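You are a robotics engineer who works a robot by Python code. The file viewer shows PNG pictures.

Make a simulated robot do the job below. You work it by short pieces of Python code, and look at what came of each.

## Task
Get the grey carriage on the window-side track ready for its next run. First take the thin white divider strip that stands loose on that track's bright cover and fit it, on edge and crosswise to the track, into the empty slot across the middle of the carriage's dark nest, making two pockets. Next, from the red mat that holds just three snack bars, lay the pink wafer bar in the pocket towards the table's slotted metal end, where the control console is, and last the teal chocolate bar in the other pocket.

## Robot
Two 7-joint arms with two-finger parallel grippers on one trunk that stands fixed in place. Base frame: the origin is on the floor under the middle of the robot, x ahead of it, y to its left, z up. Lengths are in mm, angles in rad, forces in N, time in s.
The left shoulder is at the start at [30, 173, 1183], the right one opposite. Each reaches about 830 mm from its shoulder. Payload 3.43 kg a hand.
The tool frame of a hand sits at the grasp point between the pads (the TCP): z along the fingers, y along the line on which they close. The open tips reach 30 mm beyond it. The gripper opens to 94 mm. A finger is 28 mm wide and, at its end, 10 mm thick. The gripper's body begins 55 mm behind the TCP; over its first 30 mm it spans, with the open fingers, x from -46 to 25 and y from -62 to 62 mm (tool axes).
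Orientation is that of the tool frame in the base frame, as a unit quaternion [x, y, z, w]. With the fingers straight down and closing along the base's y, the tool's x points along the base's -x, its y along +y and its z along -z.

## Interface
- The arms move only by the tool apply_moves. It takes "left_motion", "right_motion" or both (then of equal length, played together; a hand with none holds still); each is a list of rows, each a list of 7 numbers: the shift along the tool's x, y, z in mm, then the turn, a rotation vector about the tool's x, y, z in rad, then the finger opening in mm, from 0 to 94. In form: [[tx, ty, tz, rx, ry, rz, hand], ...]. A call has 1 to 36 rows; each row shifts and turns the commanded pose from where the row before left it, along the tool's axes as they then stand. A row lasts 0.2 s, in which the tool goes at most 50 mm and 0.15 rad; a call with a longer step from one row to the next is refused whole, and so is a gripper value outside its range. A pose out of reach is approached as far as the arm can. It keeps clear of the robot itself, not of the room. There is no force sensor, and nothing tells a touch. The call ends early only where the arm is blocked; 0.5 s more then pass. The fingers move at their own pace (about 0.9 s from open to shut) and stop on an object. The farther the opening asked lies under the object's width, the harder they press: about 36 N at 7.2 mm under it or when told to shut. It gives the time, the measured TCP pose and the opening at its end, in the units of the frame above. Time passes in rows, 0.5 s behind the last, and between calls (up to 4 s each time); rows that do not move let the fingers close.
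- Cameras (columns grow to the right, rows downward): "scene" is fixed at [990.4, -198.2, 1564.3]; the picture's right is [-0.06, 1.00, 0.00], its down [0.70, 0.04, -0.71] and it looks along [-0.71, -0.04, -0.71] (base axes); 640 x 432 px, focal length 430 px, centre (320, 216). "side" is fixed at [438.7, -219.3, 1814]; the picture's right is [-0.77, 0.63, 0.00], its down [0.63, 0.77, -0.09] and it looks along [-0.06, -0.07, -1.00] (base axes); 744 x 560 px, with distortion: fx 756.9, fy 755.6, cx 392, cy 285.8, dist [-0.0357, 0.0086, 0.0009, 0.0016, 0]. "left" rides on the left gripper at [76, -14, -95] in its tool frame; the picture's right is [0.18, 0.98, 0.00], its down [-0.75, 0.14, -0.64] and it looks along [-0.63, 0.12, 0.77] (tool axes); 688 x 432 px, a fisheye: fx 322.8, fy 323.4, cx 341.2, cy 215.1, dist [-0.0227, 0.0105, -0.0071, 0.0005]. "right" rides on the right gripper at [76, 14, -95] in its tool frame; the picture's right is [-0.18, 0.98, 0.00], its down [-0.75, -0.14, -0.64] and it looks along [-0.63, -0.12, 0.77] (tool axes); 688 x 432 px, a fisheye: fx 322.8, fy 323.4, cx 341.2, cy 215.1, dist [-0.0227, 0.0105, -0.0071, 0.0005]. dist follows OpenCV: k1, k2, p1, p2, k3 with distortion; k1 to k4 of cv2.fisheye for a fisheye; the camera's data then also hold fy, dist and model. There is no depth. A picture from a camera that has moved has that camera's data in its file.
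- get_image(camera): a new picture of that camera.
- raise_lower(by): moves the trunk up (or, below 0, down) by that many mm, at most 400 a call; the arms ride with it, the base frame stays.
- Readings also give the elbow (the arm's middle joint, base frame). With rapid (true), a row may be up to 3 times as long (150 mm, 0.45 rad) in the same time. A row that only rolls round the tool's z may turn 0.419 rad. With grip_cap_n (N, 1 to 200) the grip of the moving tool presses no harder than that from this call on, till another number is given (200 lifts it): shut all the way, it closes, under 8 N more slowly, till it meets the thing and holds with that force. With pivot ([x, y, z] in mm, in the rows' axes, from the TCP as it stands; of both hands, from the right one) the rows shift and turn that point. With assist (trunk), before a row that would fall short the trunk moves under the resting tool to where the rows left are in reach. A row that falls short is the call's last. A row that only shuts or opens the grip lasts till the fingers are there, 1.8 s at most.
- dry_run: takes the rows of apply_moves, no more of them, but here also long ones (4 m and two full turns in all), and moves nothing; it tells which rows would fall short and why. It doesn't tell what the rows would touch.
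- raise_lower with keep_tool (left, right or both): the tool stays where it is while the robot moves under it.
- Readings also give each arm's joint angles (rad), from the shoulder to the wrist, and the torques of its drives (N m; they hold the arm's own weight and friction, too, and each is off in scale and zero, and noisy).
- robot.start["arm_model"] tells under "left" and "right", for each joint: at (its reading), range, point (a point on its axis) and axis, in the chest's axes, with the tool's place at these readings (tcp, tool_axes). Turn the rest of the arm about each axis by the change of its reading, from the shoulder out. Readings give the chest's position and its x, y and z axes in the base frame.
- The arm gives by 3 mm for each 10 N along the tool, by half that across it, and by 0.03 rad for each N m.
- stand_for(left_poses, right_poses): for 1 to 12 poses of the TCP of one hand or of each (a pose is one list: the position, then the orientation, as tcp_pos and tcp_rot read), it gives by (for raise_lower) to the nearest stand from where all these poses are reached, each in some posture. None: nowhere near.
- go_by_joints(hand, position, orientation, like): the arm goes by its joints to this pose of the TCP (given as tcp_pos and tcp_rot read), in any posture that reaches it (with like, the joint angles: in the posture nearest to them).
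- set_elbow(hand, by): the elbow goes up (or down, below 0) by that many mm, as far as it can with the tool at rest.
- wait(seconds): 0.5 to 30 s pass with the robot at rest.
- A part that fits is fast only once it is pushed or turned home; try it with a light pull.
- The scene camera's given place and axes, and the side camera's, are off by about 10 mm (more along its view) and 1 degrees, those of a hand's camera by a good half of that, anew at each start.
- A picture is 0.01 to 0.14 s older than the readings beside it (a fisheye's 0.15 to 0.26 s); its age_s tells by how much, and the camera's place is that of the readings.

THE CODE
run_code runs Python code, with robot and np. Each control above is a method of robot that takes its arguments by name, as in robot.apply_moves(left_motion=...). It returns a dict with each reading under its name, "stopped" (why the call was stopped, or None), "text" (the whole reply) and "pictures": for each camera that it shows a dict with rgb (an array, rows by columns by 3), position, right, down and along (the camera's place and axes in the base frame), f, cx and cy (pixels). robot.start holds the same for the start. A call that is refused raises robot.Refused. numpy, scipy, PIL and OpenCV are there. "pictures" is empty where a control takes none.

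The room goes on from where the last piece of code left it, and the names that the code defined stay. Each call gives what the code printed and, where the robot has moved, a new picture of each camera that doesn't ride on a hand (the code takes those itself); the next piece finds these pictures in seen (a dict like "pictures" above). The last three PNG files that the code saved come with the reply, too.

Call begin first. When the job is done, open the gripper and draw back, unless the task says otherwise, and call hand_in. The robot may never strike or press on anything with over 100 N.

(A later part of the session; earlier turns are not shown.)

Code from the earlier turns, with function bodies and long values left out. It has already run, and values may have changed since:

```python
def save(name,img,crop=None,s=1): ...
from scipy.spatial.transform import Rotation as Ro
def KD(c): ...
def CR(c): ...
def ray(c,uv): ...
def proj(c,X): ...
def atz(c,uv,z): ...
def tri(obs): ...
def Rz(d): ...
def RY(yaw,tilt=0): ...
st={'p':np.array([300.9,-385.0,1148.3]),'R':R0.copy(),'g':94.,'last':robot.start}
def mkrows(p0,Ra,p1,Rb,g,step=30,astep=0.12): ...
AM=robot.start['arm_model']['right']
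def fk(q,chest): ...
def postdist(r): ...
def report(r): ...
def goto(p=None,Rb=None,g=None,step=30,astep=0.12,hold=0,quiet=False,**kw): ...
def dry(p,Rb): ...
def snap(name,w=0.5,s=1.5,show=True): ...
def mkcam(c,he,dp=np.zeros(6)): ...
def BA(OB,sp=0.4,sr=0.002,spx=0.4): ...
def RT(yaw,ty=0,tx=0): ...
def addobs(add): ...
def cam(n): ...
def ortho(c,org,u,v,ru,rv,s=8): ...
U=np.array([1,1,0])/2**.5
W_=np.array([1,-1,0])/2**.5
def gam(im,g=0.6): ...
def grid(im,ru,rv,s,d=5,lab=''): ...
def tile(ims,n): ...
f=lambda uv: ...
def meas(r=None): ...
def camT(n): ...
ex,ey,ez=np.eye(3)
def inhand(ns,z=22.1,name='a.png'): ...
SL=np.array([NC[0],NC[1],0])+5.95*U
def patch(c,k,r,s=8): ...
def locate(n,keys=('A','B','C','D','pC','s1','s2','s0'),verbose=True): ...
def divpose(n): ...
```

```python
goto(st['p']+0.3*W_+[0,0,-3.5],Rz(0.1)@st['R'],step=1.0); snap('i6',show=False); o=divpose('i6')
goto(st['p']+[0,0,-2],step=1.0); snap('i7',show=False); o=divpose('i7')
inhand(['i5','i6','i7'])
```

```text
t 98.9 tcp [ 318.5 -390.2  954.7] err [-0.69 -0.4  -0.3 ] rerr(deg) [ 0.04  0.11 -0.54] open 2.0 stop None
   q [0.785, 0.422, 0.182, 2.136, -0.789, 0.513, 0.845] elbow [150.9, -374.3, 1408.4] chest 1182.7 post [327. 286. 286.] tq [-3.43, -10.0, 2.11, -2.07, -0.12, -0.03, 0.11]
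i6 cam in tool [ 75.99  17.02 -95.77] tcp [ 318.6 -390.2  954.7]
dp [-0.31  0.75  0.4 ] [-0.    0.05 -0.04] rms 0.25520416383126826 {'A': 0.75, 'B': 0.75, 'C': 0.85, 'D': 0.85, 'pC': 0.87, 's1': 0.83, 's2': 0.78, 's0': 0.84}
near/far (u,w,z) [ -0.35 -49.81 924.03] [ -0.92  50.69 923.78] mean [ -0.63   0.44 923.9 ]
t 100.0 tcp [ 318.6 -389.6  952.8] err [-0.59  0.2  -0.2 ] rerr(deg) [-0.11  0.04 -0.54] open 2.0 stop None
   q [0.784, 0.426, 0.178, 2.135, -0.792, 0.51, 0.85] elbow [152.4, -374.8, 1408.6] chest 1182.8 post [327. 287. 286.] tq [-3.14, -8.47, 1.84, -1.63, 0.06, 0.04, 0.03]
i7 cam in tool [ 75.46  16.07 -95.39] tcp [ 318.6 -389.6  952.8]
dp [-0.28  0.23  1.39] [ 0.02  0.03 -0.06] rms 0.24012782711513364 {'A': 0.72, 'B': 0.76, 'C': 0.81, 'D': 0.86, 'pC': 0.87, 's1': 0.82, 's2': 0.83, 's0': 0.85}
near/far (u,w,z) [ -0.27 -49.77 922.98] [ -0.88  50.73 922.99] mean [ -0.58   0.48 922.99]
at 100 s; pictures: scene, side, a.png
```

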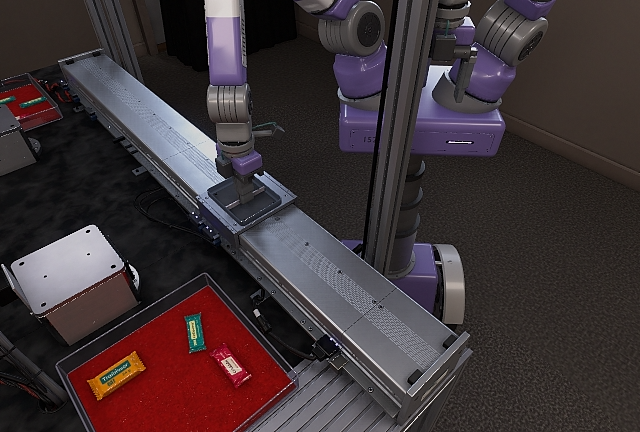

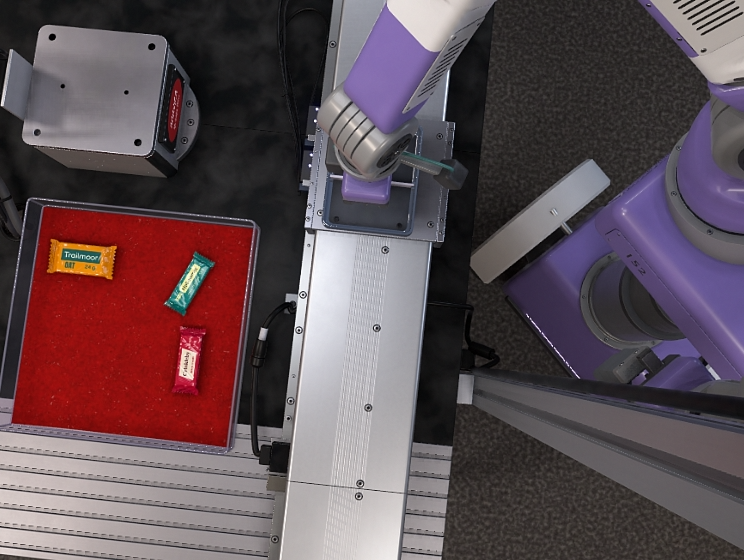

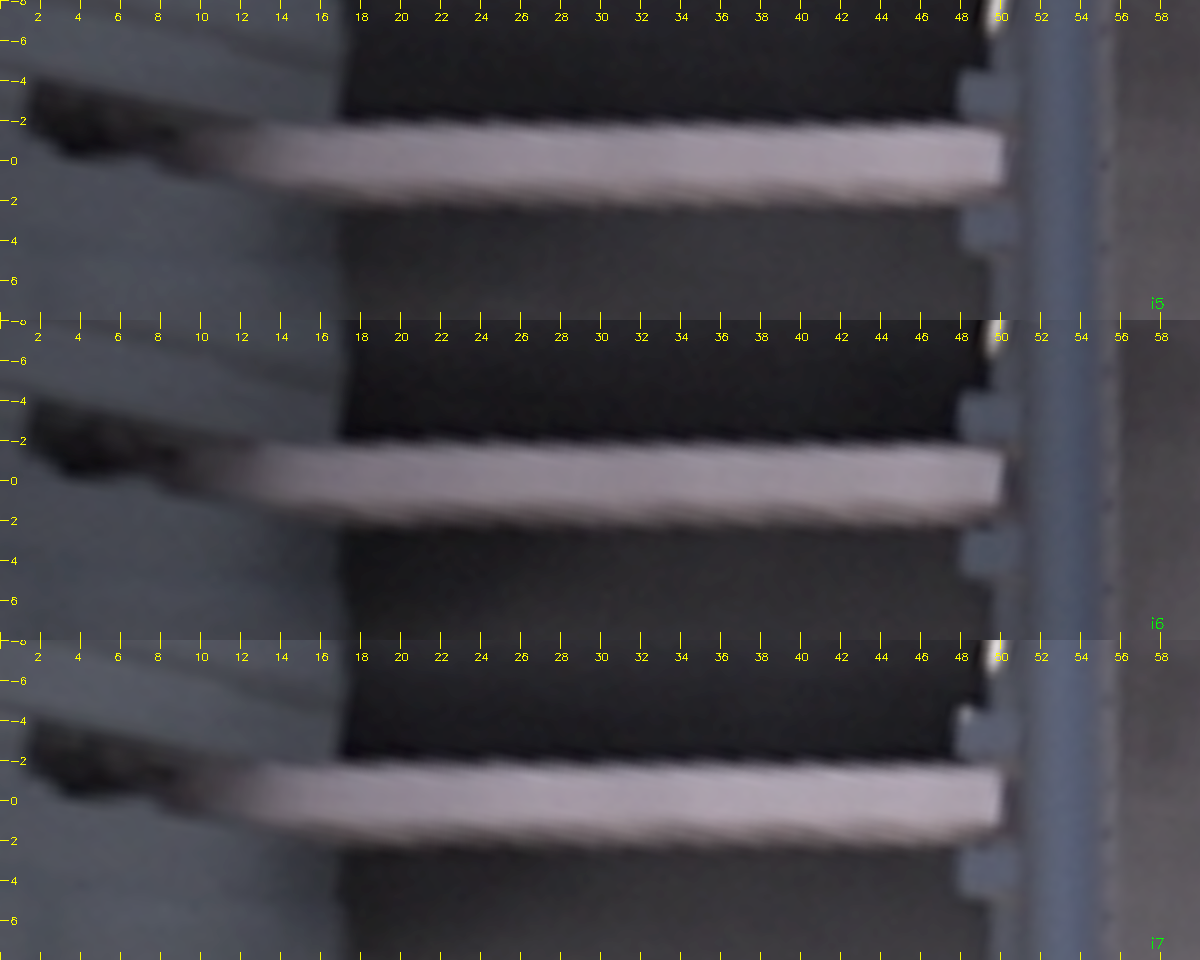

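```python
goto(st['p']+0.3*U+[0,0,-2.5],Rz(0.15)@st['R'],step=1.0); snap('i8',show=False); o=divpose('i8')
inhand(['i6','i7','i8'])
```

```text
t 101.2 tcp [ 318.8 -389.4  952.8] err [-0.6   0.18  2.3 ] rerr(deg) [-0.02  0.26 -0.23] open 2.0 stop None
   q [0.782, 0.428, 0.178, 2.135, -0.794, 0.511, 0.845] elbow [154.5, -377.0, 1405.3] chest 1182.2 post [327. 286. 286.] tq [-3.19, -6.76, 1.53, -1.3, -0.15, -0.34, 0.1]
i8 cam in tool [ 74.83  15.69 -95.33] tcp [ 318.9 -389.4  952.8]
dp [-0.26  0.17  1.29] [ 0.01 -0.04 -0.1 ] rms 0.2490791394572145 {'A': 0.76, 'B': 0.73, 'C': 0.85, 'D': 0.85, 'pC': 0.87, 's1': 0.82, 's2': 0.79, 's0': 0.82}
near/far (u,w,z) [ -0.35 -49.71 923.02] [ -0.21  50.79 922.77] mean [ -0.28   0.54 922.89]
at 102 s; pictures: scene, side, a.png
```

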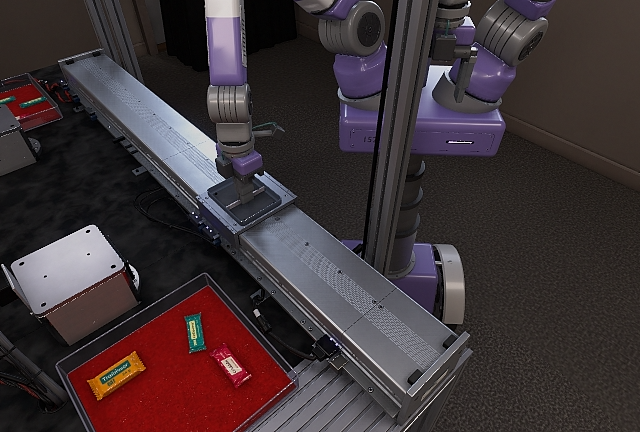

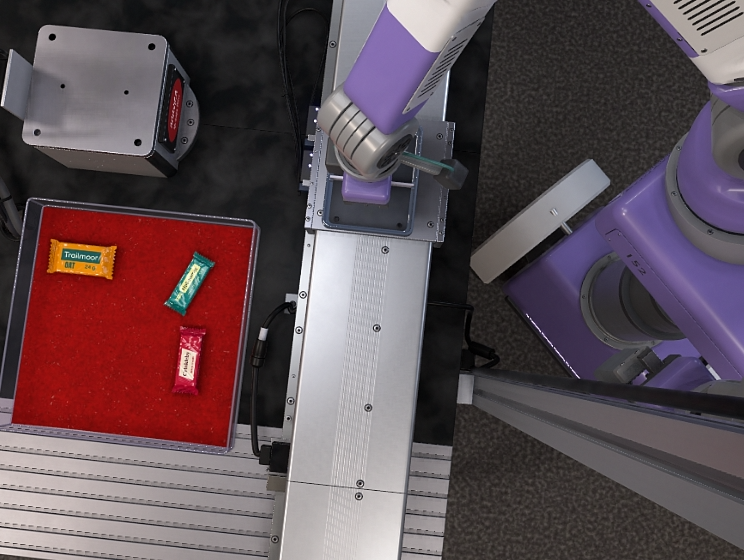

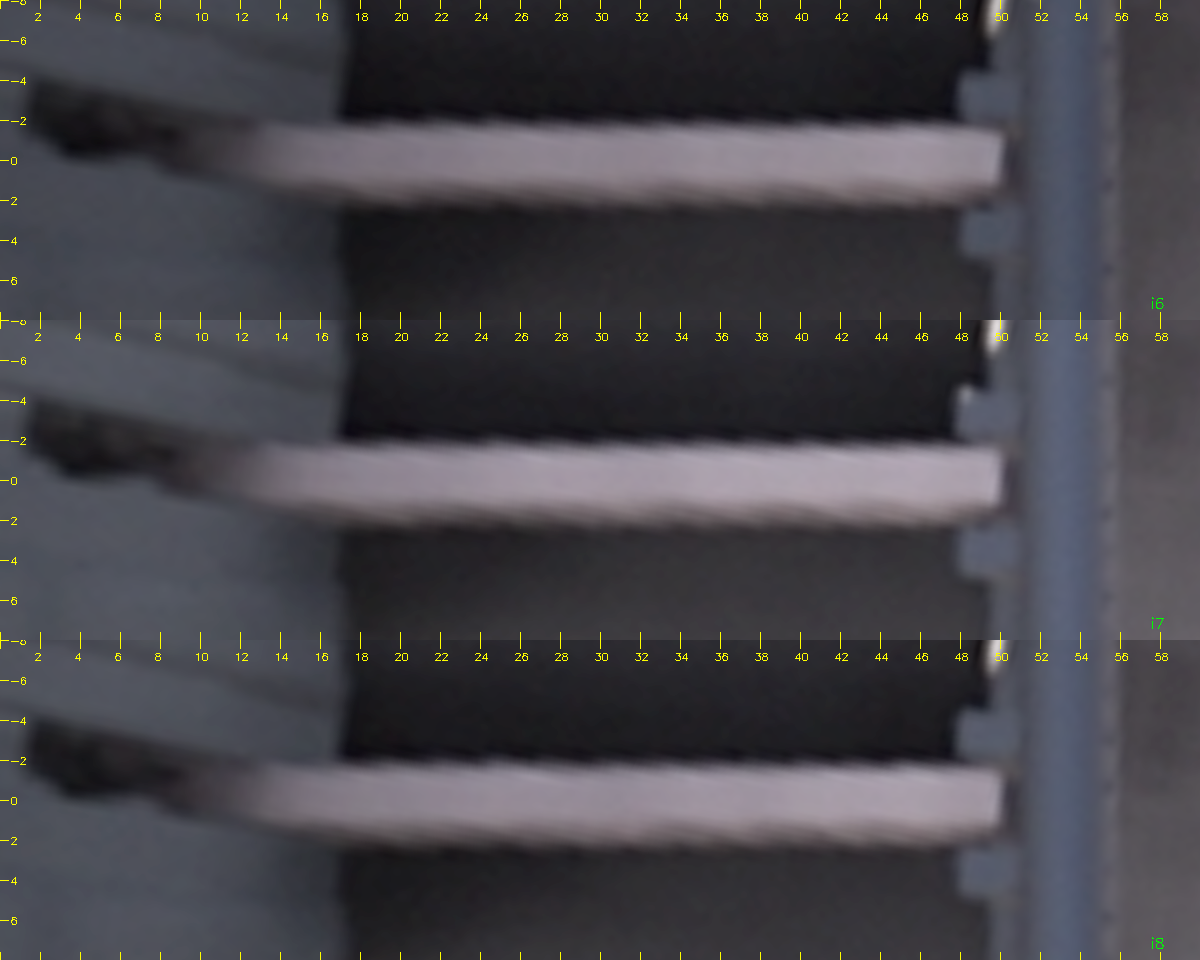

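```python
goto(st['p']+[0,0,3.0],step=1.5)
goto(g=8,quiet=True); goto(g=20,hold=1)
goto(st['p']+[0,0,20],step=7)
goto(st['p']+[0,0,25],g=60); goto(g=94,quiet=True); snap('k1'); c=locate('k1')
save('a.png',grid(gam(ortho(c,SL+[0,0,931],W_,U,(-60,60),(-15,15),11)),(-60,60),(-15,15),11))
```

```text
t 102.3 tcp [ 318.9 -389.4  952.8] err [-0.5   0.18 -0.7 ] rerr(deg) [-0.02  0.26 -0.23] open 2.0 stop None
   q [0.782, 0.426, 0.178, 2.135, -0.794, 0.511, 0.843] elbow [151.8, -374.4, 1405.0] chest 1182.0 post [327. 287. 287.] tq [-3.27, -9.89, 2.05, -1.49, 0.0, -0.17, 0.01]
t 104.1 tcp [ 318.9 -389.8  954. ] err [-0.5  -0.22  0.5 ] rerr(deg) [-0.02  0.26 -0.23] open 19.6 stop None
   q [0.782, 0.428, 0.176, 2.136, -0.796, 0.508, 0.846] elbow [153.5, -374.2, 1402.7] chest 1182.8 post [326. 286. 286.] tq [-3.43, -10.2, 2.15, -1.73, -0.06, 0.02, 0.1]
t 105.1 tcp [ 318.8 -389.7  973.4] err [-0.6  -0.12 -0.1 ] rerr(deg) [-0.02  0.26 -0.23] open 19.6 stop None
   q [0.796, 0.374, 0.209, 2.14, -0.737, 0.555, 0.796] elbow [140.1, -369.9, 1421.4] chest 1182.8 post [330. 286. 286.] tq [-3.62, -9.58, 2.23, -1.83, -0.14, -0.04, 0.11]
t 106.3 tcp [ 319.2 -389.7  998.4] err [-0.2  -0.12 -0.1 ] rerr(deg) [-0.02  0.26 -0.23] open 59.8 stop None
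   q [0.806, 0.312, 0.241, 2.136, -0.67, 0.611, 0.738] elbow [128.1, -357.2, 1430.9] chest 1182.8 post [333. 286. 286.] tq [-3.15, -10.22, 2.21, -2.14, -0.02, -0.02, 0.13]
k1 cam in tool [ 75.67  15.13 -93.13] tcp [ 319.  -389.6  998.6]
dp [-0.05  0.46 -0.82] [ 0.04 -0.08 -0.07] rms 0.14582646417955333 {'A': 0.84, 'B': 0.87, 'C': 0.9, 'D': 0.91, 'pC': 0.93, 's1': 0.93, 's2': 0.88, 's0': 0.92}
at 108 s; pictures: scene, side, k1.png, a.png
```

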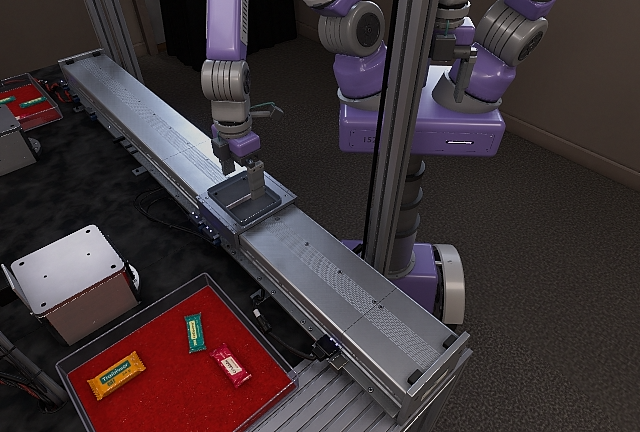

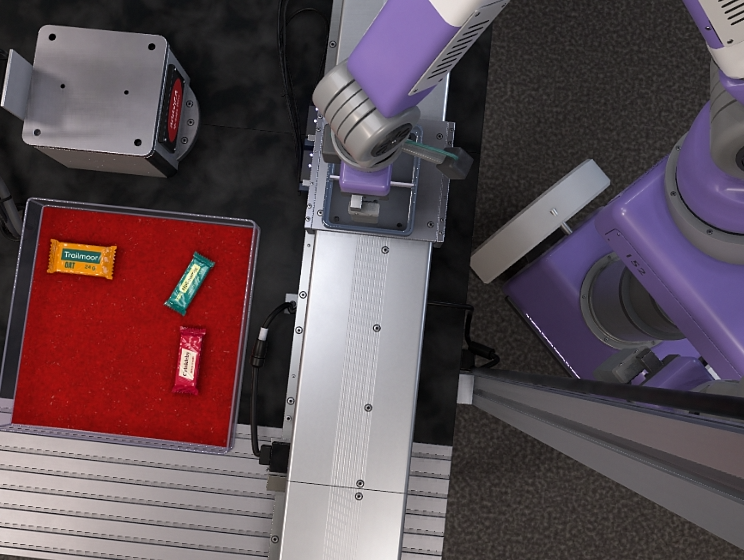

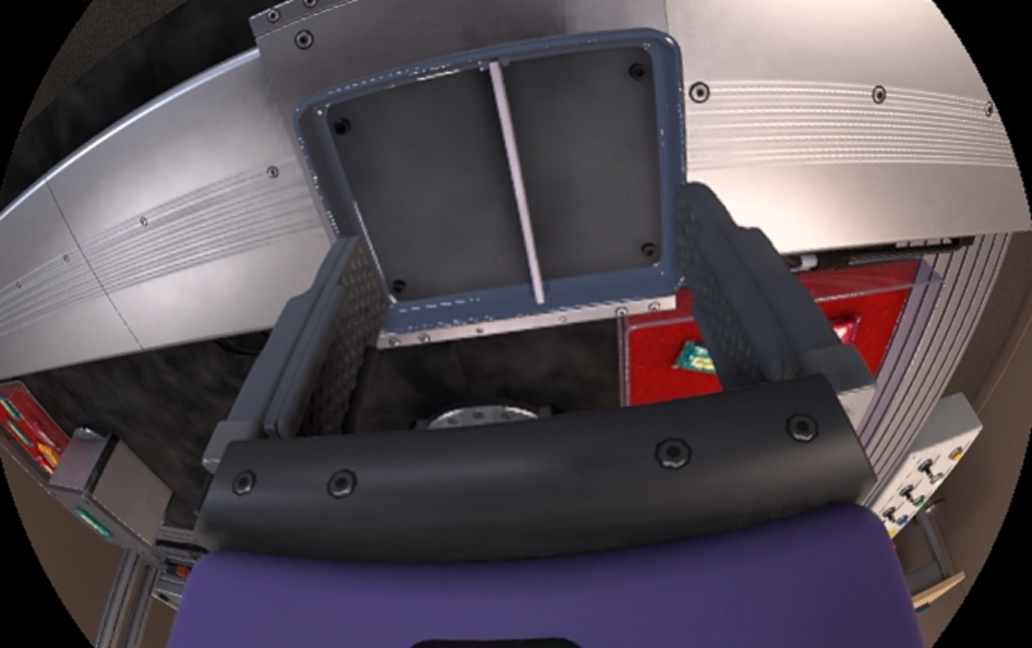

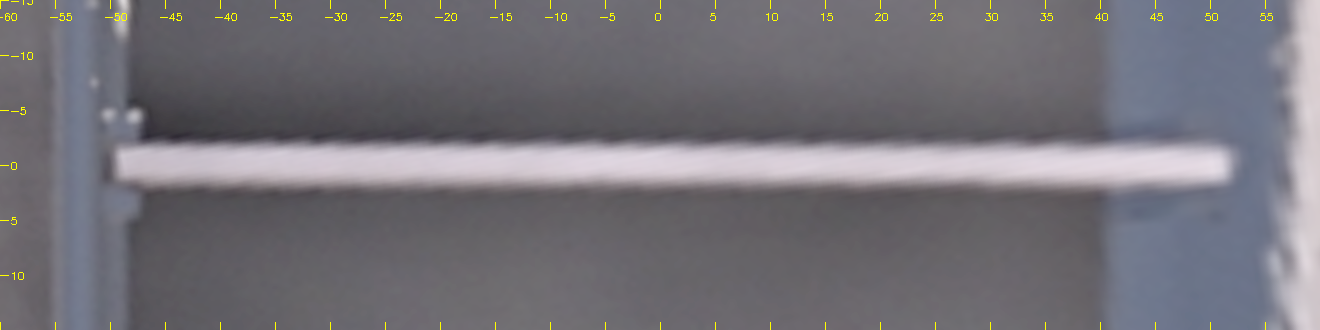

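```python
for k,v in {'pink':{'d1':(257,213),'d2':(237,139),'d6':(211,225),'n8':(138,239),'g0':(248,226)},
 'teal':{'d1':(235,94),'d6':(123,132),'n8':(146,129),'g0':(223,105),'n1':(496,362)},
 'oat':{'d1':(101,92),'g0':(89,104),'n3':(187,304),'n4':(160,344),'t2':(166,271)},
 'rimcorner':{'n8':(270,62),'n3':(349,188),'n1':(468,263),'n2':(606,250),'t5':(428,38)}}.items():
    print(k,*tri([(cam(n),f(uv)) for n,uv in v.items()]))
def q(Rm): return [float(a) for a in Ro.from_matrix(Rm).as_quat()]
for p in ([635,-365,825],[578,-445,825]):
    for tilt in (0,10,15,20,25):
        print(p,tilt,robot.stand_for(right_poses=[[*p,*q(RT(45,-tilt))]])['text'])
```

```text
pink [ 645.98 -375.54  810.27] [array([-0. , -0.3]), array([-0.1, -0.4]), array([0.4, 0.6]), array([-0.7,  0.6]), array([ 0.7, -0.7])]
teal [ 581.46 -457.13  806.29] [array([-0.5,  0.1]), array([0.1, 0. ]), array([ 0.2, -0.5]), array([-0.3, -1.3]), array([1.4, 0.3])]
oat [ 672.96 -573.11  813.3 ] [array([0.2, 0.2]), array([-0.2, -0.6]), array([0. , 0.1]), array([0.5, 0.8]), array([-0.6, -0.4])]
rimcorner [ 461.7  -460.56  803.21] [array([0.1, 0.3]), array([-0.8, -0.3]), array([-0.8, -0.4]), array([-0.3,  0. ]), array([-1.7,  1.1])]
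[635, -365, 825] 0 by: None
[635, -365, 825] 10 by: None
[635, -365, 825] 15 by: None
[635, -365, 825] 20 by: None
[635, -365, 825] 25 by: None
[578, -445, 825] 0 by: None
[578, -445, 825] 10 by: None
[578, -445, 825] 15 by: None
[578, -445, 825] 20 by: None
[578, -445, 825] 25 by: -200.0
at 108 s; pictures: scene, side
```

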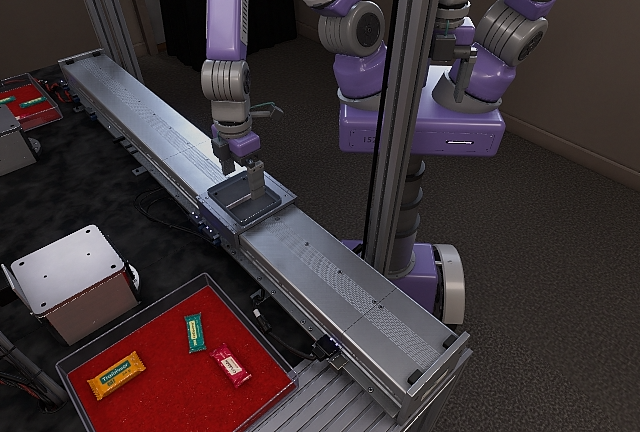

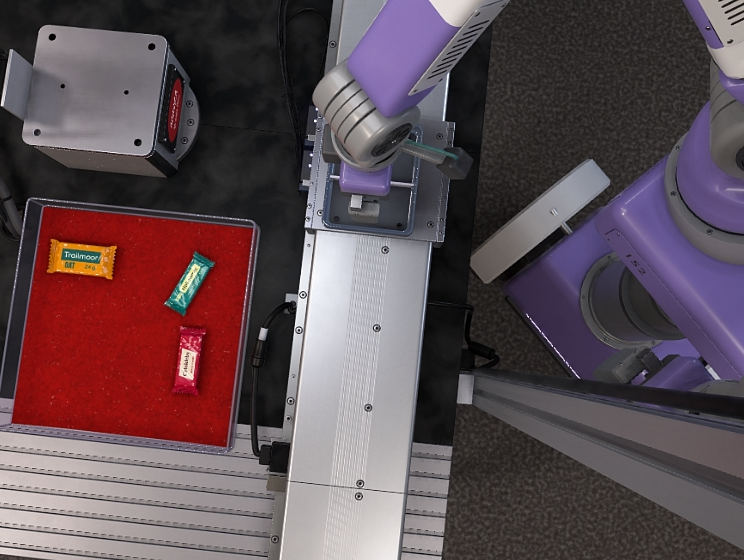

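```python
q0=np.array(AM['at'])
for q4 in (0.035,0.1,0.2,0.3,0.4,0.5,0.6,0.8):
    qq=q0.copy();qq[3]=q4;p,_=fk(qq,[0,0,0]);print(q4,np.linalg.norm(p[5]-p[1]),np.linalg.norm(p[7]-p[5]))
for n in ('d2','d6','n8'):
    pass
zz=808
save('a.png',tile([grid(ortho(cam(n),[600,-420,zz],ex,-ey,(-80,110),(-100,90),3.5),(-80,110),(-100,90),3.5,d=20,lab=n) for n in ('d1','d6','n8','g0')],2))
print(robot.stand_for(right_poses=[[600,-365,835,*q(RT(45,0))]]))
for x in (590,600,610,620,630,640):
    print(x,[robot.stand_for(right_poses=[[x,-173.4-(x-30)*0.328,835,*q(RT(45,0))]])['text']])
```

```text
0.035 621.1001433457516 205.00002439024243
0.1 622.7277859278215 205.00002439024252
0.2 623.9492141166477 205.0000243902425
0.3 623.6135229095045 205.0000243902425
0.4 621.7215552903393 205.00002439024237
0.5 618.2780625061955 205.0000243902425
0.6 613.2916928129763 205.0000243902424
0.8 598.7442690080053 205.00002439024252
{'stopped': None, 'text': 'by: None', 'by': None, 'pictures': {}}
590 ['by: -100.0']
600 ['by: None']
610 ['by: None']
620 ['by: None']
630 ['by: None']
640 ['by: None']
at 108 s; pictures: scene, side, a.png
```

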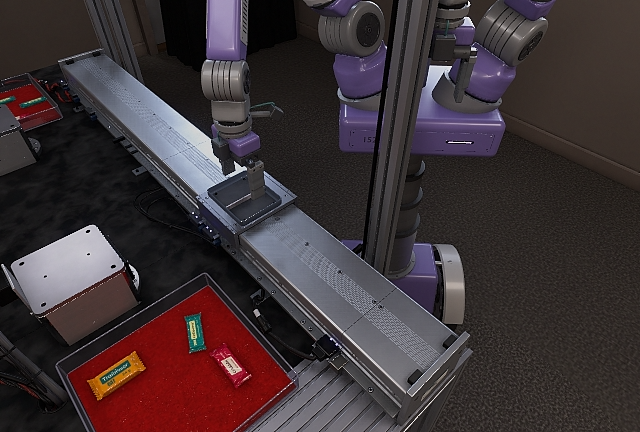

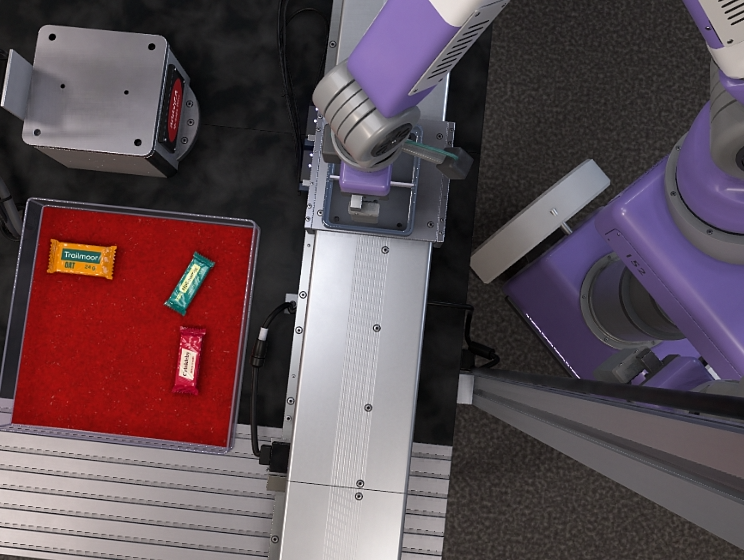

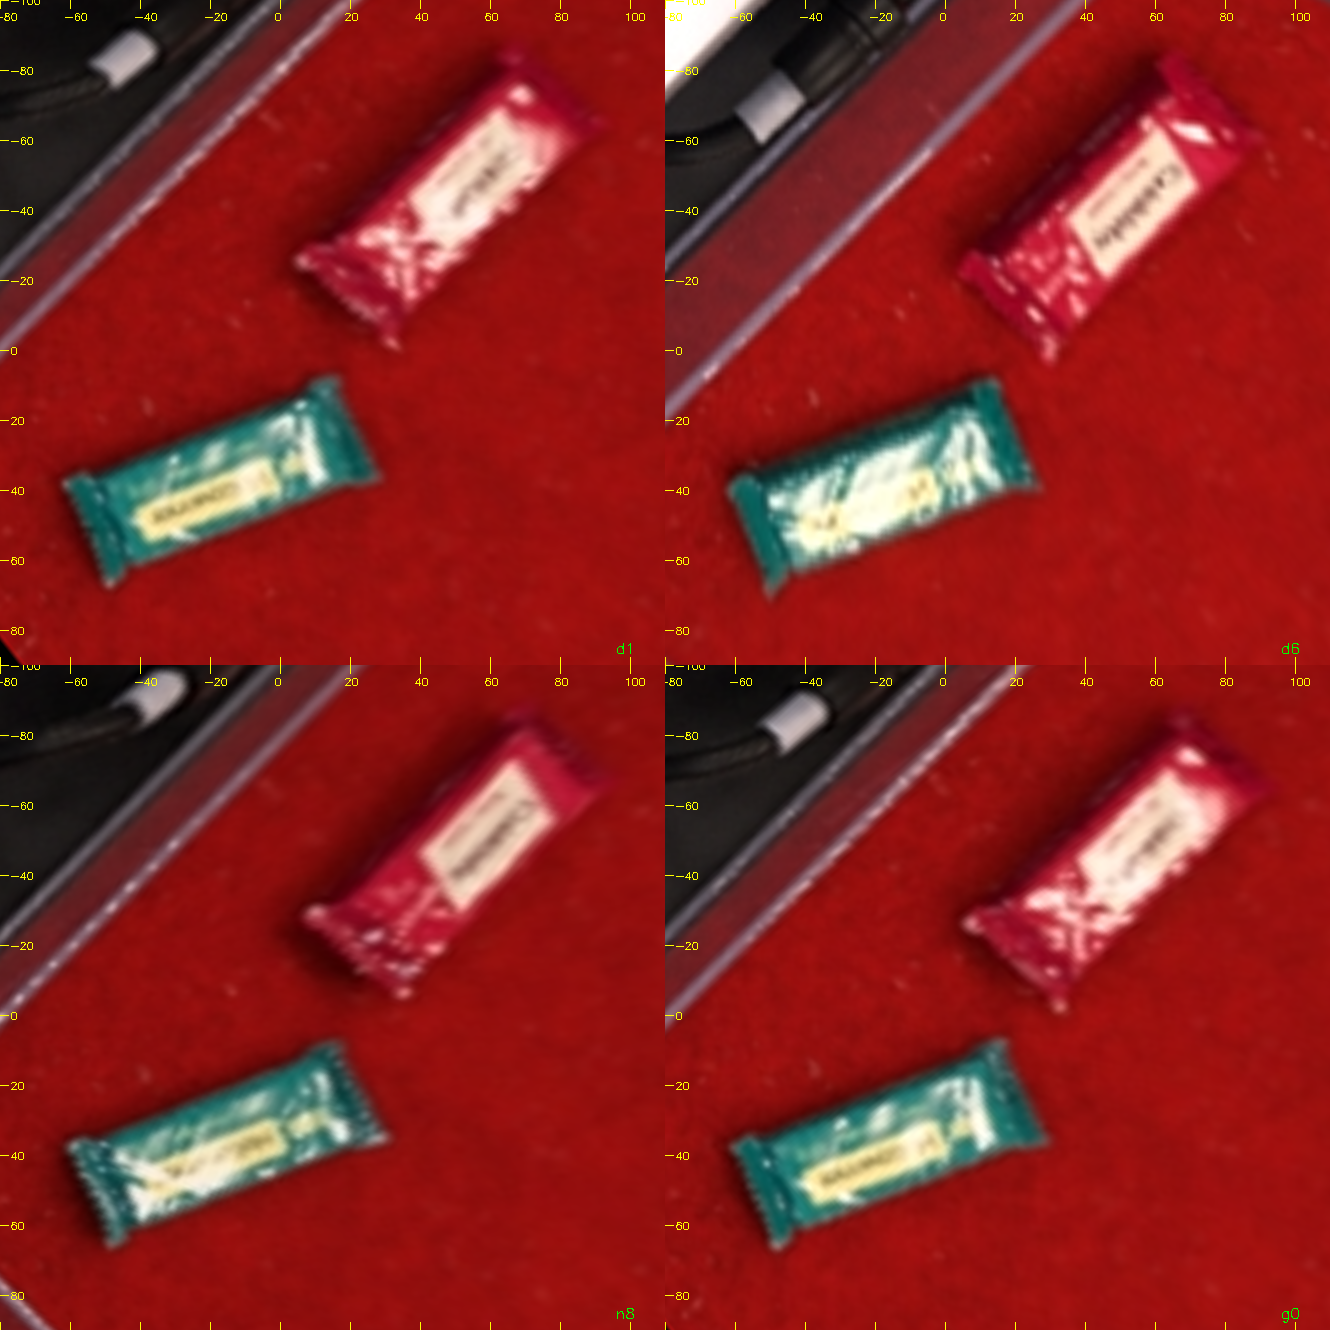

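```python
goto([330,-395,1030],RY(0))
for rr in (585,595,605,615,622):
    p=np.array([30+rr*np.cos(np.radians(-22)),-173.4+rr*np.sin(np.radians(-22)),990]);print(rr,p); dry(p,RY(30))
```

```text
t 109.5 tcp [ 329.  -394.8 1029.9] err [-1.   0.2 -0.1] rerr(deg) [-0.11  0.   -0.23] open 93.7 stop None
   q [0.911, 0.267, 0.394, 2.079, -0.628, 0.728, -0.077] elbow [110.9, -355.5, 1436.6] chest 1182.8 post [339. 290. 290.] tq [-3.01, -9.81, 2.48, -2.69, -0.05, 0.05, 0.1]
585 [ 572.4  -392.54  990.  ]
every row is in reach
595 [ 581.67 -396.29  990.  ]
every row is in reach
605 [ 590.95 -400.04  990.  ]
every row is in reach
615 [ 600.22 -403.78  990.  ]
every row is in reach
622 [ 606.71 -406.41  990.  ]
every row is in reach
at 110 s; pictures: scene, side
```

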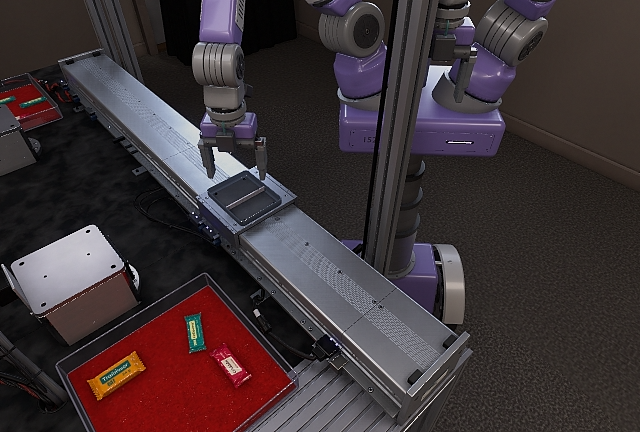

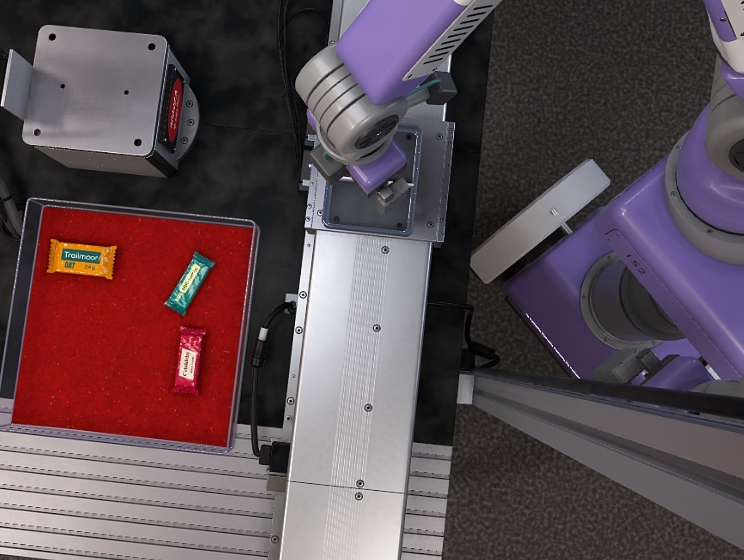

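```python
b1=tri([(cam('t1'),f((104,152))),(cam('t3'),f((214,35)))]); b2=tri([(cam('t1'),f((133,366))),(cam('t3'),f((240,211))),(cam('n3'),f((134,233)))]); b3=tri([(cam('t1'),f((40,381))),(cam('t3'),f((170,213))),(cam('n3'),f((46,274)))])
print(b1,b2,b3)
goto([430,-410,1040],RY(-70))
goto([560,-410,1030],RY(-135))
r=robot.raise_lower(by=-110,keep_tool='right'); report(r); print(r['left_tcp_pos'])
snap('b1')
save('l.png',robot.get_image(camera='left')['pictures']['left']['rgb'],s=1.2)
```

```text
(array([ 396.26, -679.22,  924.04]), [array([-1. , -1.3]), array([1., 1.])]) (array([ 512.  , -588.71,  912.12]), [array([-2.3,  1.1]), array([ 0.4, -0.8]), array([ 1.7, -0.7])]) (array([ 611.44, -692.13,  920.55]), [array([ 0.2, -0.5]), array([0.1, 0.1]), array([-0.2,  0.5])])
t 112.1 tcp [ 428.3 -409.9 1039.6] err [-1.7  0.1 -0.4] rerr(deg) [ 0.09 -0.07 -0.21] open 93.7 stop None
   q [0.625, 0.478, 0.211, 1.676, -0.531, 0.911, 1.094] elbow [180.7, -359.6, 1402.0] chest 1182.6 post [308. 285. 309.] tq [-4.65, -11.68, 2.54, -3.56, -0.09, 0.08, 0.09]
t 114.6 tcp [ 559.2 -410.3 1029.7] err [-0.8 -0.3 -0.3] rerr(deg) [ 0.06  0.15 -0.33] open 93.7 stop None
   q [0.372, 0.887, 0.003, 0.958, -0.354, 1.19, 2.108] elbow [284.7, -330.2, 1314.5] chest 1182.9 post [233. 236. 358.] tq [-6.23, -15.02, 1.57, -3.65, -0.18, -0.11, 0.05]
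t 116.9 tcp [ 558.9 -410.5 1030.1] err [-1.1 -0.5  0.1] rerr(deg) [ 0.    0.   -0.23] open 93.7 stop None
   q [0.326, 0.81, 0.051, 0.756, -0.372, 1.478, 2.084] elbow [274.7, -314.7, 1229.1] chest 1072.9 post [229. 229. 356.] tq [-6.04, -14.46, 1.7, -3.6, -0.07, -0.13, 0.1]
[295.8, -36.5, 1085.3]
b1 cam in tool [ 75.58  15.68 -94.8 ] tcp [ 558.8 -410.5 1029.7]
at 117 s; pictures: scene, side, b1.png, l.png
```

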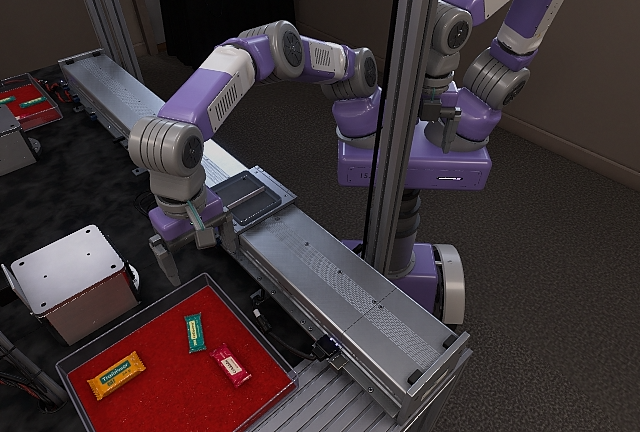

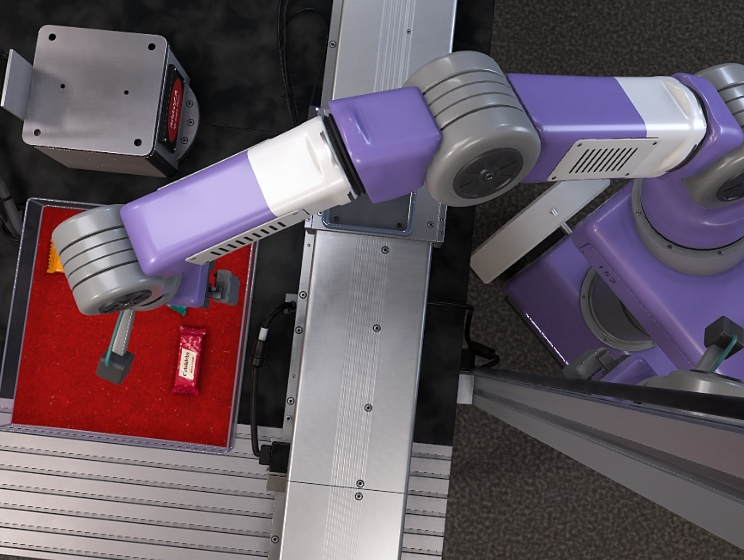

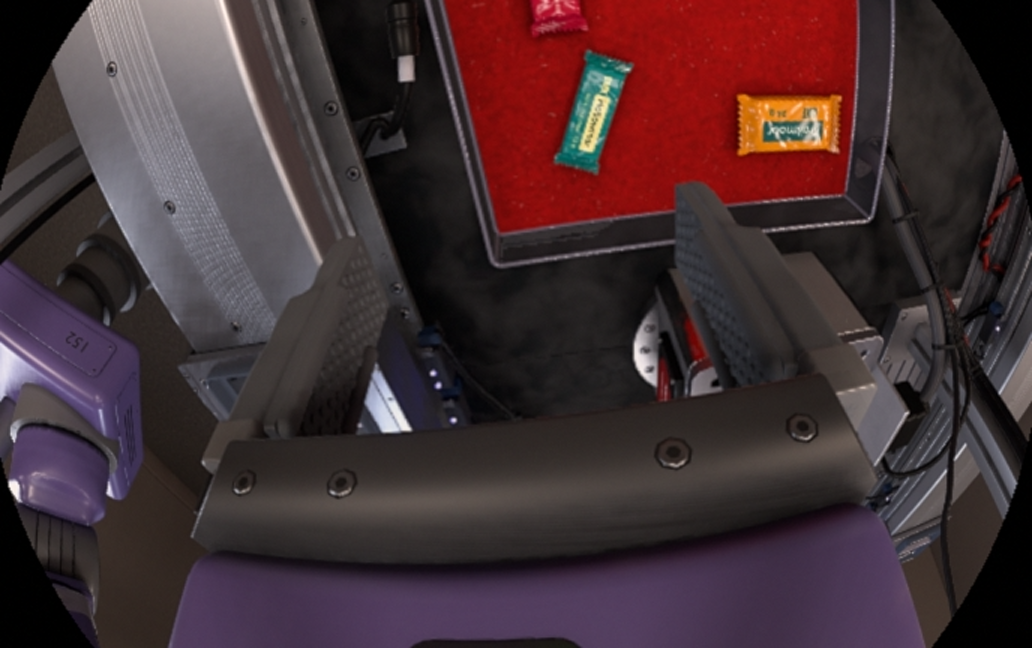

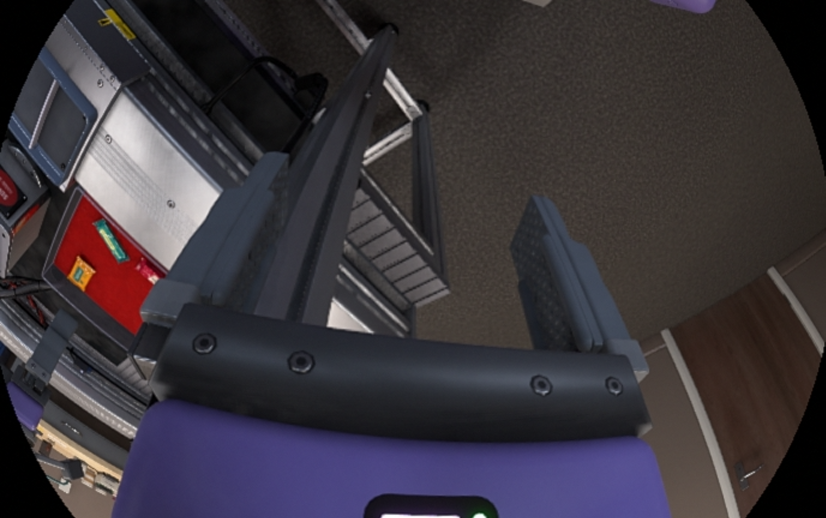

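```python
goto([590,-420,950],RT(-90,0)); snap('b2',show=False)
goto([625,-405,895],RT(-45,-15)); snap('b3')
goto([610,-410,895],RT(-90,10)); snap('b4')
goto([640,-385,890],RT(-135,30)); snap('b5')
```

```text
t 119.1 tcp [ 589.  -421.4  948.6] err [-1.  -1.4 -1.4] rerr(deg) [ 0.24  0.24 -0.  ] open 93.7 stop None
   q [0.386, 1.065, 0.134, 0.513, -0.45, 1.466, 1.269] elbow [306.9, -318.4, 1155.1] chest 1072.9 post [215. 219. 381.] tq [-6.98, -16.08, 1.43, -3.85, -0.07, 0.03, 0.09]
b2 cam in tool [ 77.52  16.31 -94.83] tcp [ 588.8 -421.1  949.2]
t 121.5 tcp [ 623.3 -405.5  893.6] err [-1.7 -0.5 -1.4] rerr(deg) [ 0.2   0.1  -0.31] open 93.7 stop None
   q [0.363, 1.004, 0.131, 0.89, -0.67, 0.988, 0.75] elbow [302.0, -314.1, 1171.7] chest 1072.9 post [216. 216. 338.] tq [-6.26, -15.73, 2.0, -3.63, -0.24, -0.3, 0.13]
b3 cam in tool [ 74.2   14.56 -94.87] tcp [ 623.1 -405.5  893.7]
t 123.8 tcp [ 611.2 -407.3  894.9] err [ 1.2  2.7 -0.1] rerr(deg) [-7.91 -3.48 14.55] open 93.7 stop None
   q [0.372, 1.267, 0.084, 0.258, -0.36, 1.48, 0.963] elbow [330.1, -301.6, 1089.0] chest 1068.2 post [194. 197. 382.] tq [-6.91, -15.76, 0.69, -3.89, -0.07, 0.04, 0.05]
b4 cam in tool [ 75.66  14.75 -95.42] tcp [ 610.6 -407.   893.2]
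t 126.3 tcp [ 634.4 -376.6  888.3] err [-5.6  8.4 -1.7] rerr(deg) [-8.01 -3.28 14.28] open 93.7 stop None
   q [0.522, 1.059, 0.234, 0.764, -0.091, 1.03, 1.611] elbow [294.1, -351.0, 1143.3] chest 1072.2 post [245. 255. 376.] tq [-6.18, -15.68, 2.47, -3.28, 0.44, -0.28, 0.1]
b5 cam in tool [ 76.79  15.7  -93.72] tcp [ 634.1 -376.6  887.9]
at 127 s; pictures: scene, side, b3.png, b4.png, b5.png
```

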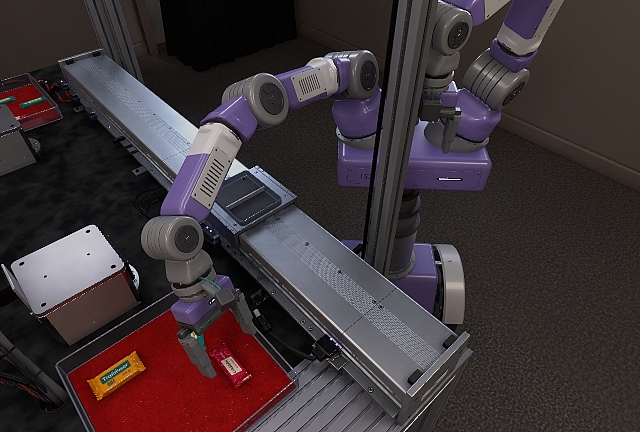

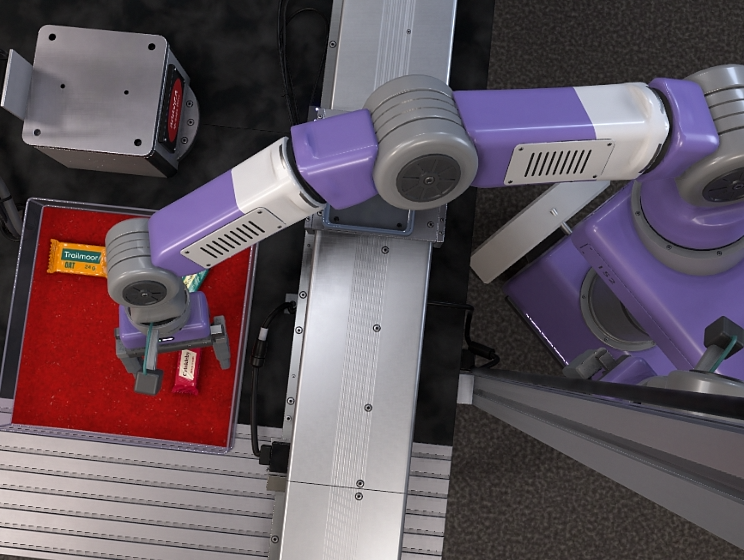

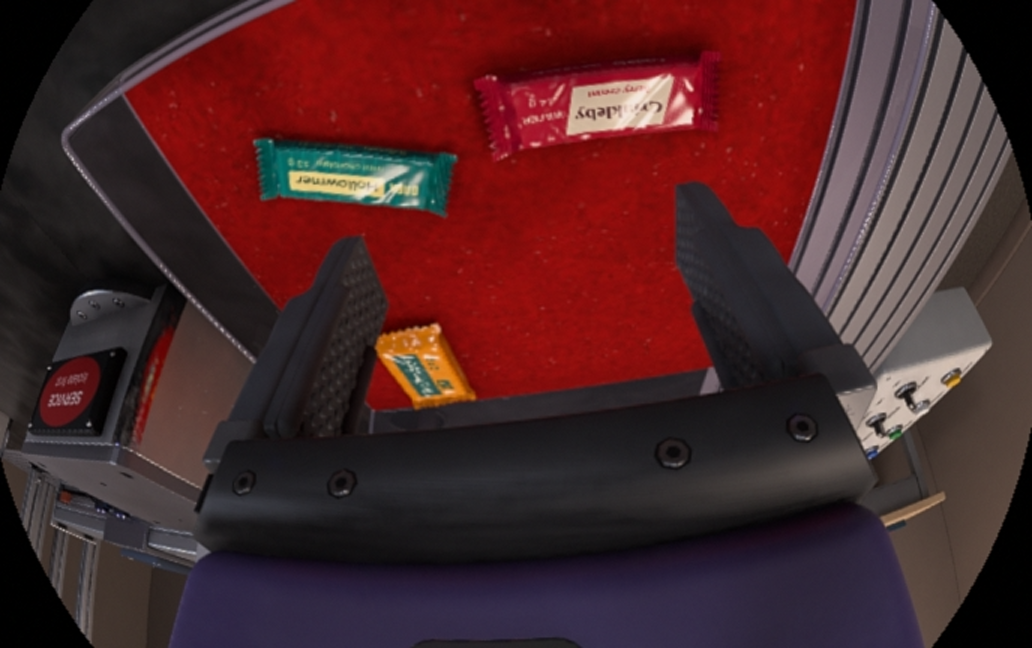

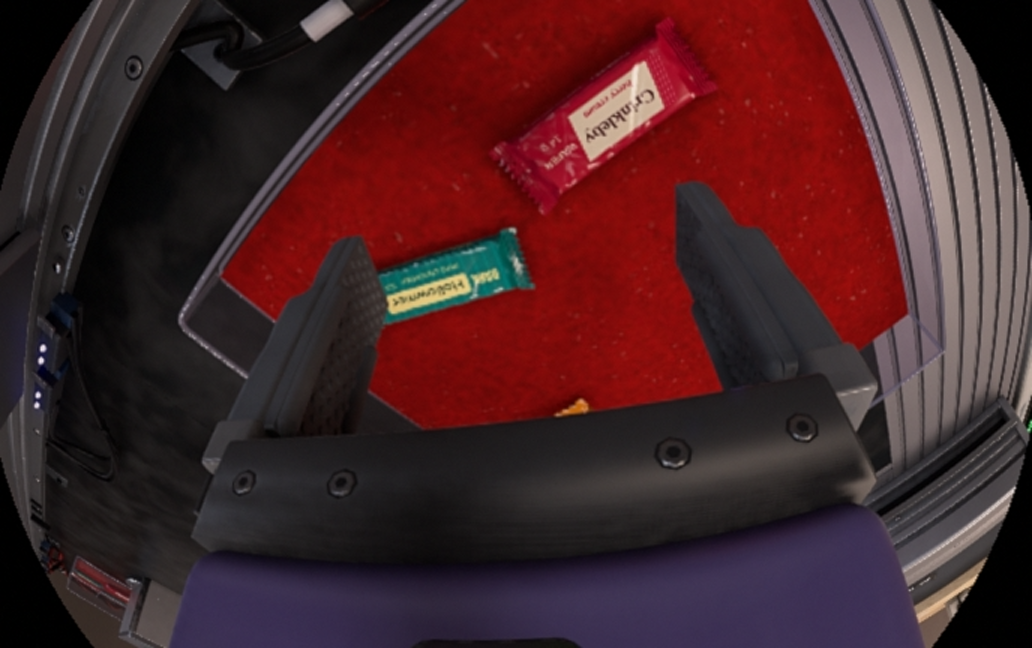

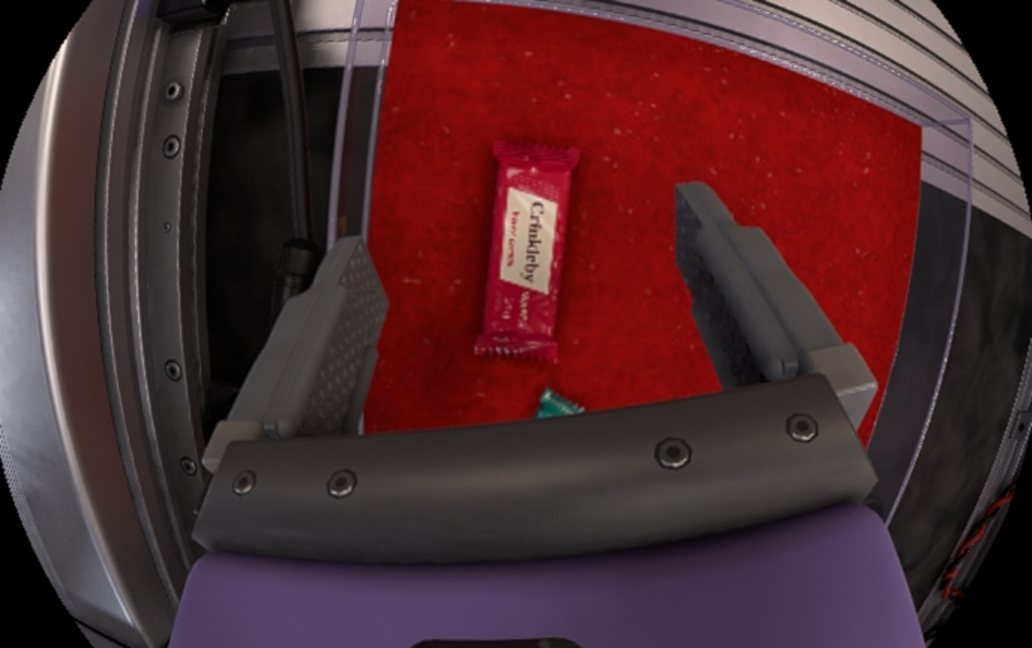

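```python
def resync():
    r=robot.wait(seconds=0.5); p,Rm=meas(r); st.update(p=p,R=Rm,last=r)
resync()
_goto=goto
def wristdist(p,Rb):
    return np.linalg.norm(np.array(p)-205*Rb[:,2]-(np.array(st['last']['chest position'])+[30,-173.4,0]))
def goto(p=None,Rb=None,*a,**kw):
    p=st['p'] if p is None else np.array(p,float); Rb=st['R'] if Rb is None else Rb
    rv=Ro.from_matrix(st['R'].T@Rb).as_rotvec()
    d=max(wristdist(st['p']+(p-st['p'])*s,st['R']@Ro.from_rotvec(rv*s).as_matrix()) for s in np.linspace(0,1,21))
    if d>620: raise RuntimeError('too far %.0f'%d)
    r=_goto(p,Rb,*a,**kw); pm,Rm=meas(r)
    if np.linalg.norm(pm-st['p'])>6 or np.degrees(Ro.from_matrix(Rm@st['R'].T).magnitude())>2:
        print(r['text']); resync(); raise RuntimeError('off track')
    return r
print('label corners')
for v in [{'b3':(571,85),'b4':(568,114),'b5':(500,279)},{'b3':(566,134),'b4':(590,162),'b5':(549,294)},{'b3':(671,72),'b4':(646,61),'b5':(508,187)},{'b3':(664,123),'b4':(666,107),'b5':(558,203)}]:
    print(*tri([(cam(n),f(uv)) for n,uv in v.items()]))
print('crimp corners')
for v in [{'b3':(473,79),'b4':(489,153),'b5':(474,353)},{'b3':(495,162),'b4':(544,215),'b5':(557,362)},{'b3':(720,51),'b4':(668,16),'b5':(492,141)},{'b3':(718,130),'b4':(718,89),'b5':(581,149)}]:
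    print(*tri([(cam(n),f(uv)) for n,uv in v.items()]))
print('teal crimp')
for v in [{'b3':(457,155),'b4':(516,228),'b5':(546,390),'b1':(588,51)},{'b3':(447,217),'b4':(536,288),'b1':(635,63)},{'b3':(253,141),'b1':(554,162)},{'b3':(262,199),'b1':(599,175)}]:
    print(*tri([(cam(n),f(uv)) for n,uv in v.items()]))
print('mat corner',*tri([(cam('b3'),f((123,96))),(cam('b4'),f((221,277))),(cam('b1'),f((498,232)))]))
print('mat corner2',*tri([(cam('b4'),f((908,314))),(cam('b5'),f((921,126)))]))
print('rim corner',*tri([(cam('b3'),f((63,138))),(cam('b4'),f((180,322))),(cam('b1'),f((495,266)))]))
PU=np.array([1,1,0])/2**.5
save('a.png',tile([grid(gam(ortho(cam(n),[648,-377,801],U,W_,(-55,55),(-45,45),6),0.8),(-55,55),(-45,45),6,d=10,lab=n) for n in ('b2','b3','b4','b5')],2))
```

```text
label corners
[ 628.38 -376.34  815.04] [array([ 0.1, -0.4]), array([-0.2,  1.4]), array([-0.5, -0.9])]
[ 639.51 -393.93  815.23] [array([-0.6, -0. ]), array([0.6, 0.3]), array([-0.5, -0.3])]
[ 654.47 -350.83  813.39] [array([0.3, 0.8]), array([-1.2, -1. ]), array([ 0.7, -0.1])]
[ 665.17 -367.48  816.67] [array([-0.8,  0.1]), array([0.5, 0.2]), array([-0.5, -0.5])]
crimp corners
[ 600.05 -394.04  812.78] [array([0.3, 0.1]), array([-0.6,  0.2]), array([ 0.1, -0.3])]
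[ 624.22 -418.04  816.47] [array([-0.5, -0.6]), array([1. , 1.1]), array([-0.8, -0.4])]
[ 660.94 -332.15  814.39] [array([-0.5,  0.1]), array([ 0.3, -0.1]), array([-0.2, -0.2])]
[ 686.73 -356.29  813.73] [array([-1.5,  0.4]), array([ 1. , -0.3]), array([-0.7, -0.6])]
teal crimp
[ 612.53 -427.32  810.18] [array([-0.8,  0.5]), array([-1.3,  0.4]), array([-0.1, -0.7]), array([ 0.2, -0.9])]
[ 624.59 -455.91  811.8 ] [array([-0.2, -0.4]), array([0.2, 0.6]), array([-0.1, -0.2])]
[ 536.26 -455.63  814.04] [array([0.2, 0. ]), array([-0.1,  0.1])]
[ 546.6  -488.17  809.94] [array([-0.6,  0. ]), array([ 0.2, -0.3])]
mat corner [ 471.08 -454.72  814.36] [array([-1.3, -2.4]), array([-0.8,  2. ]), array([ 1.1, -1.5])]
mat corner2 [ 892.07 -465.35  795.67] [array([ 0.5, -0.6]), array([0.2, 0.9])]
rim corner [ 459.4  -460.35  842.17] [array([-0.3, -1.2]), array([-0.7,  0.8]), array([ 0.7, -0.6])]
at 127 s; pictures: scene, side, a.png
```

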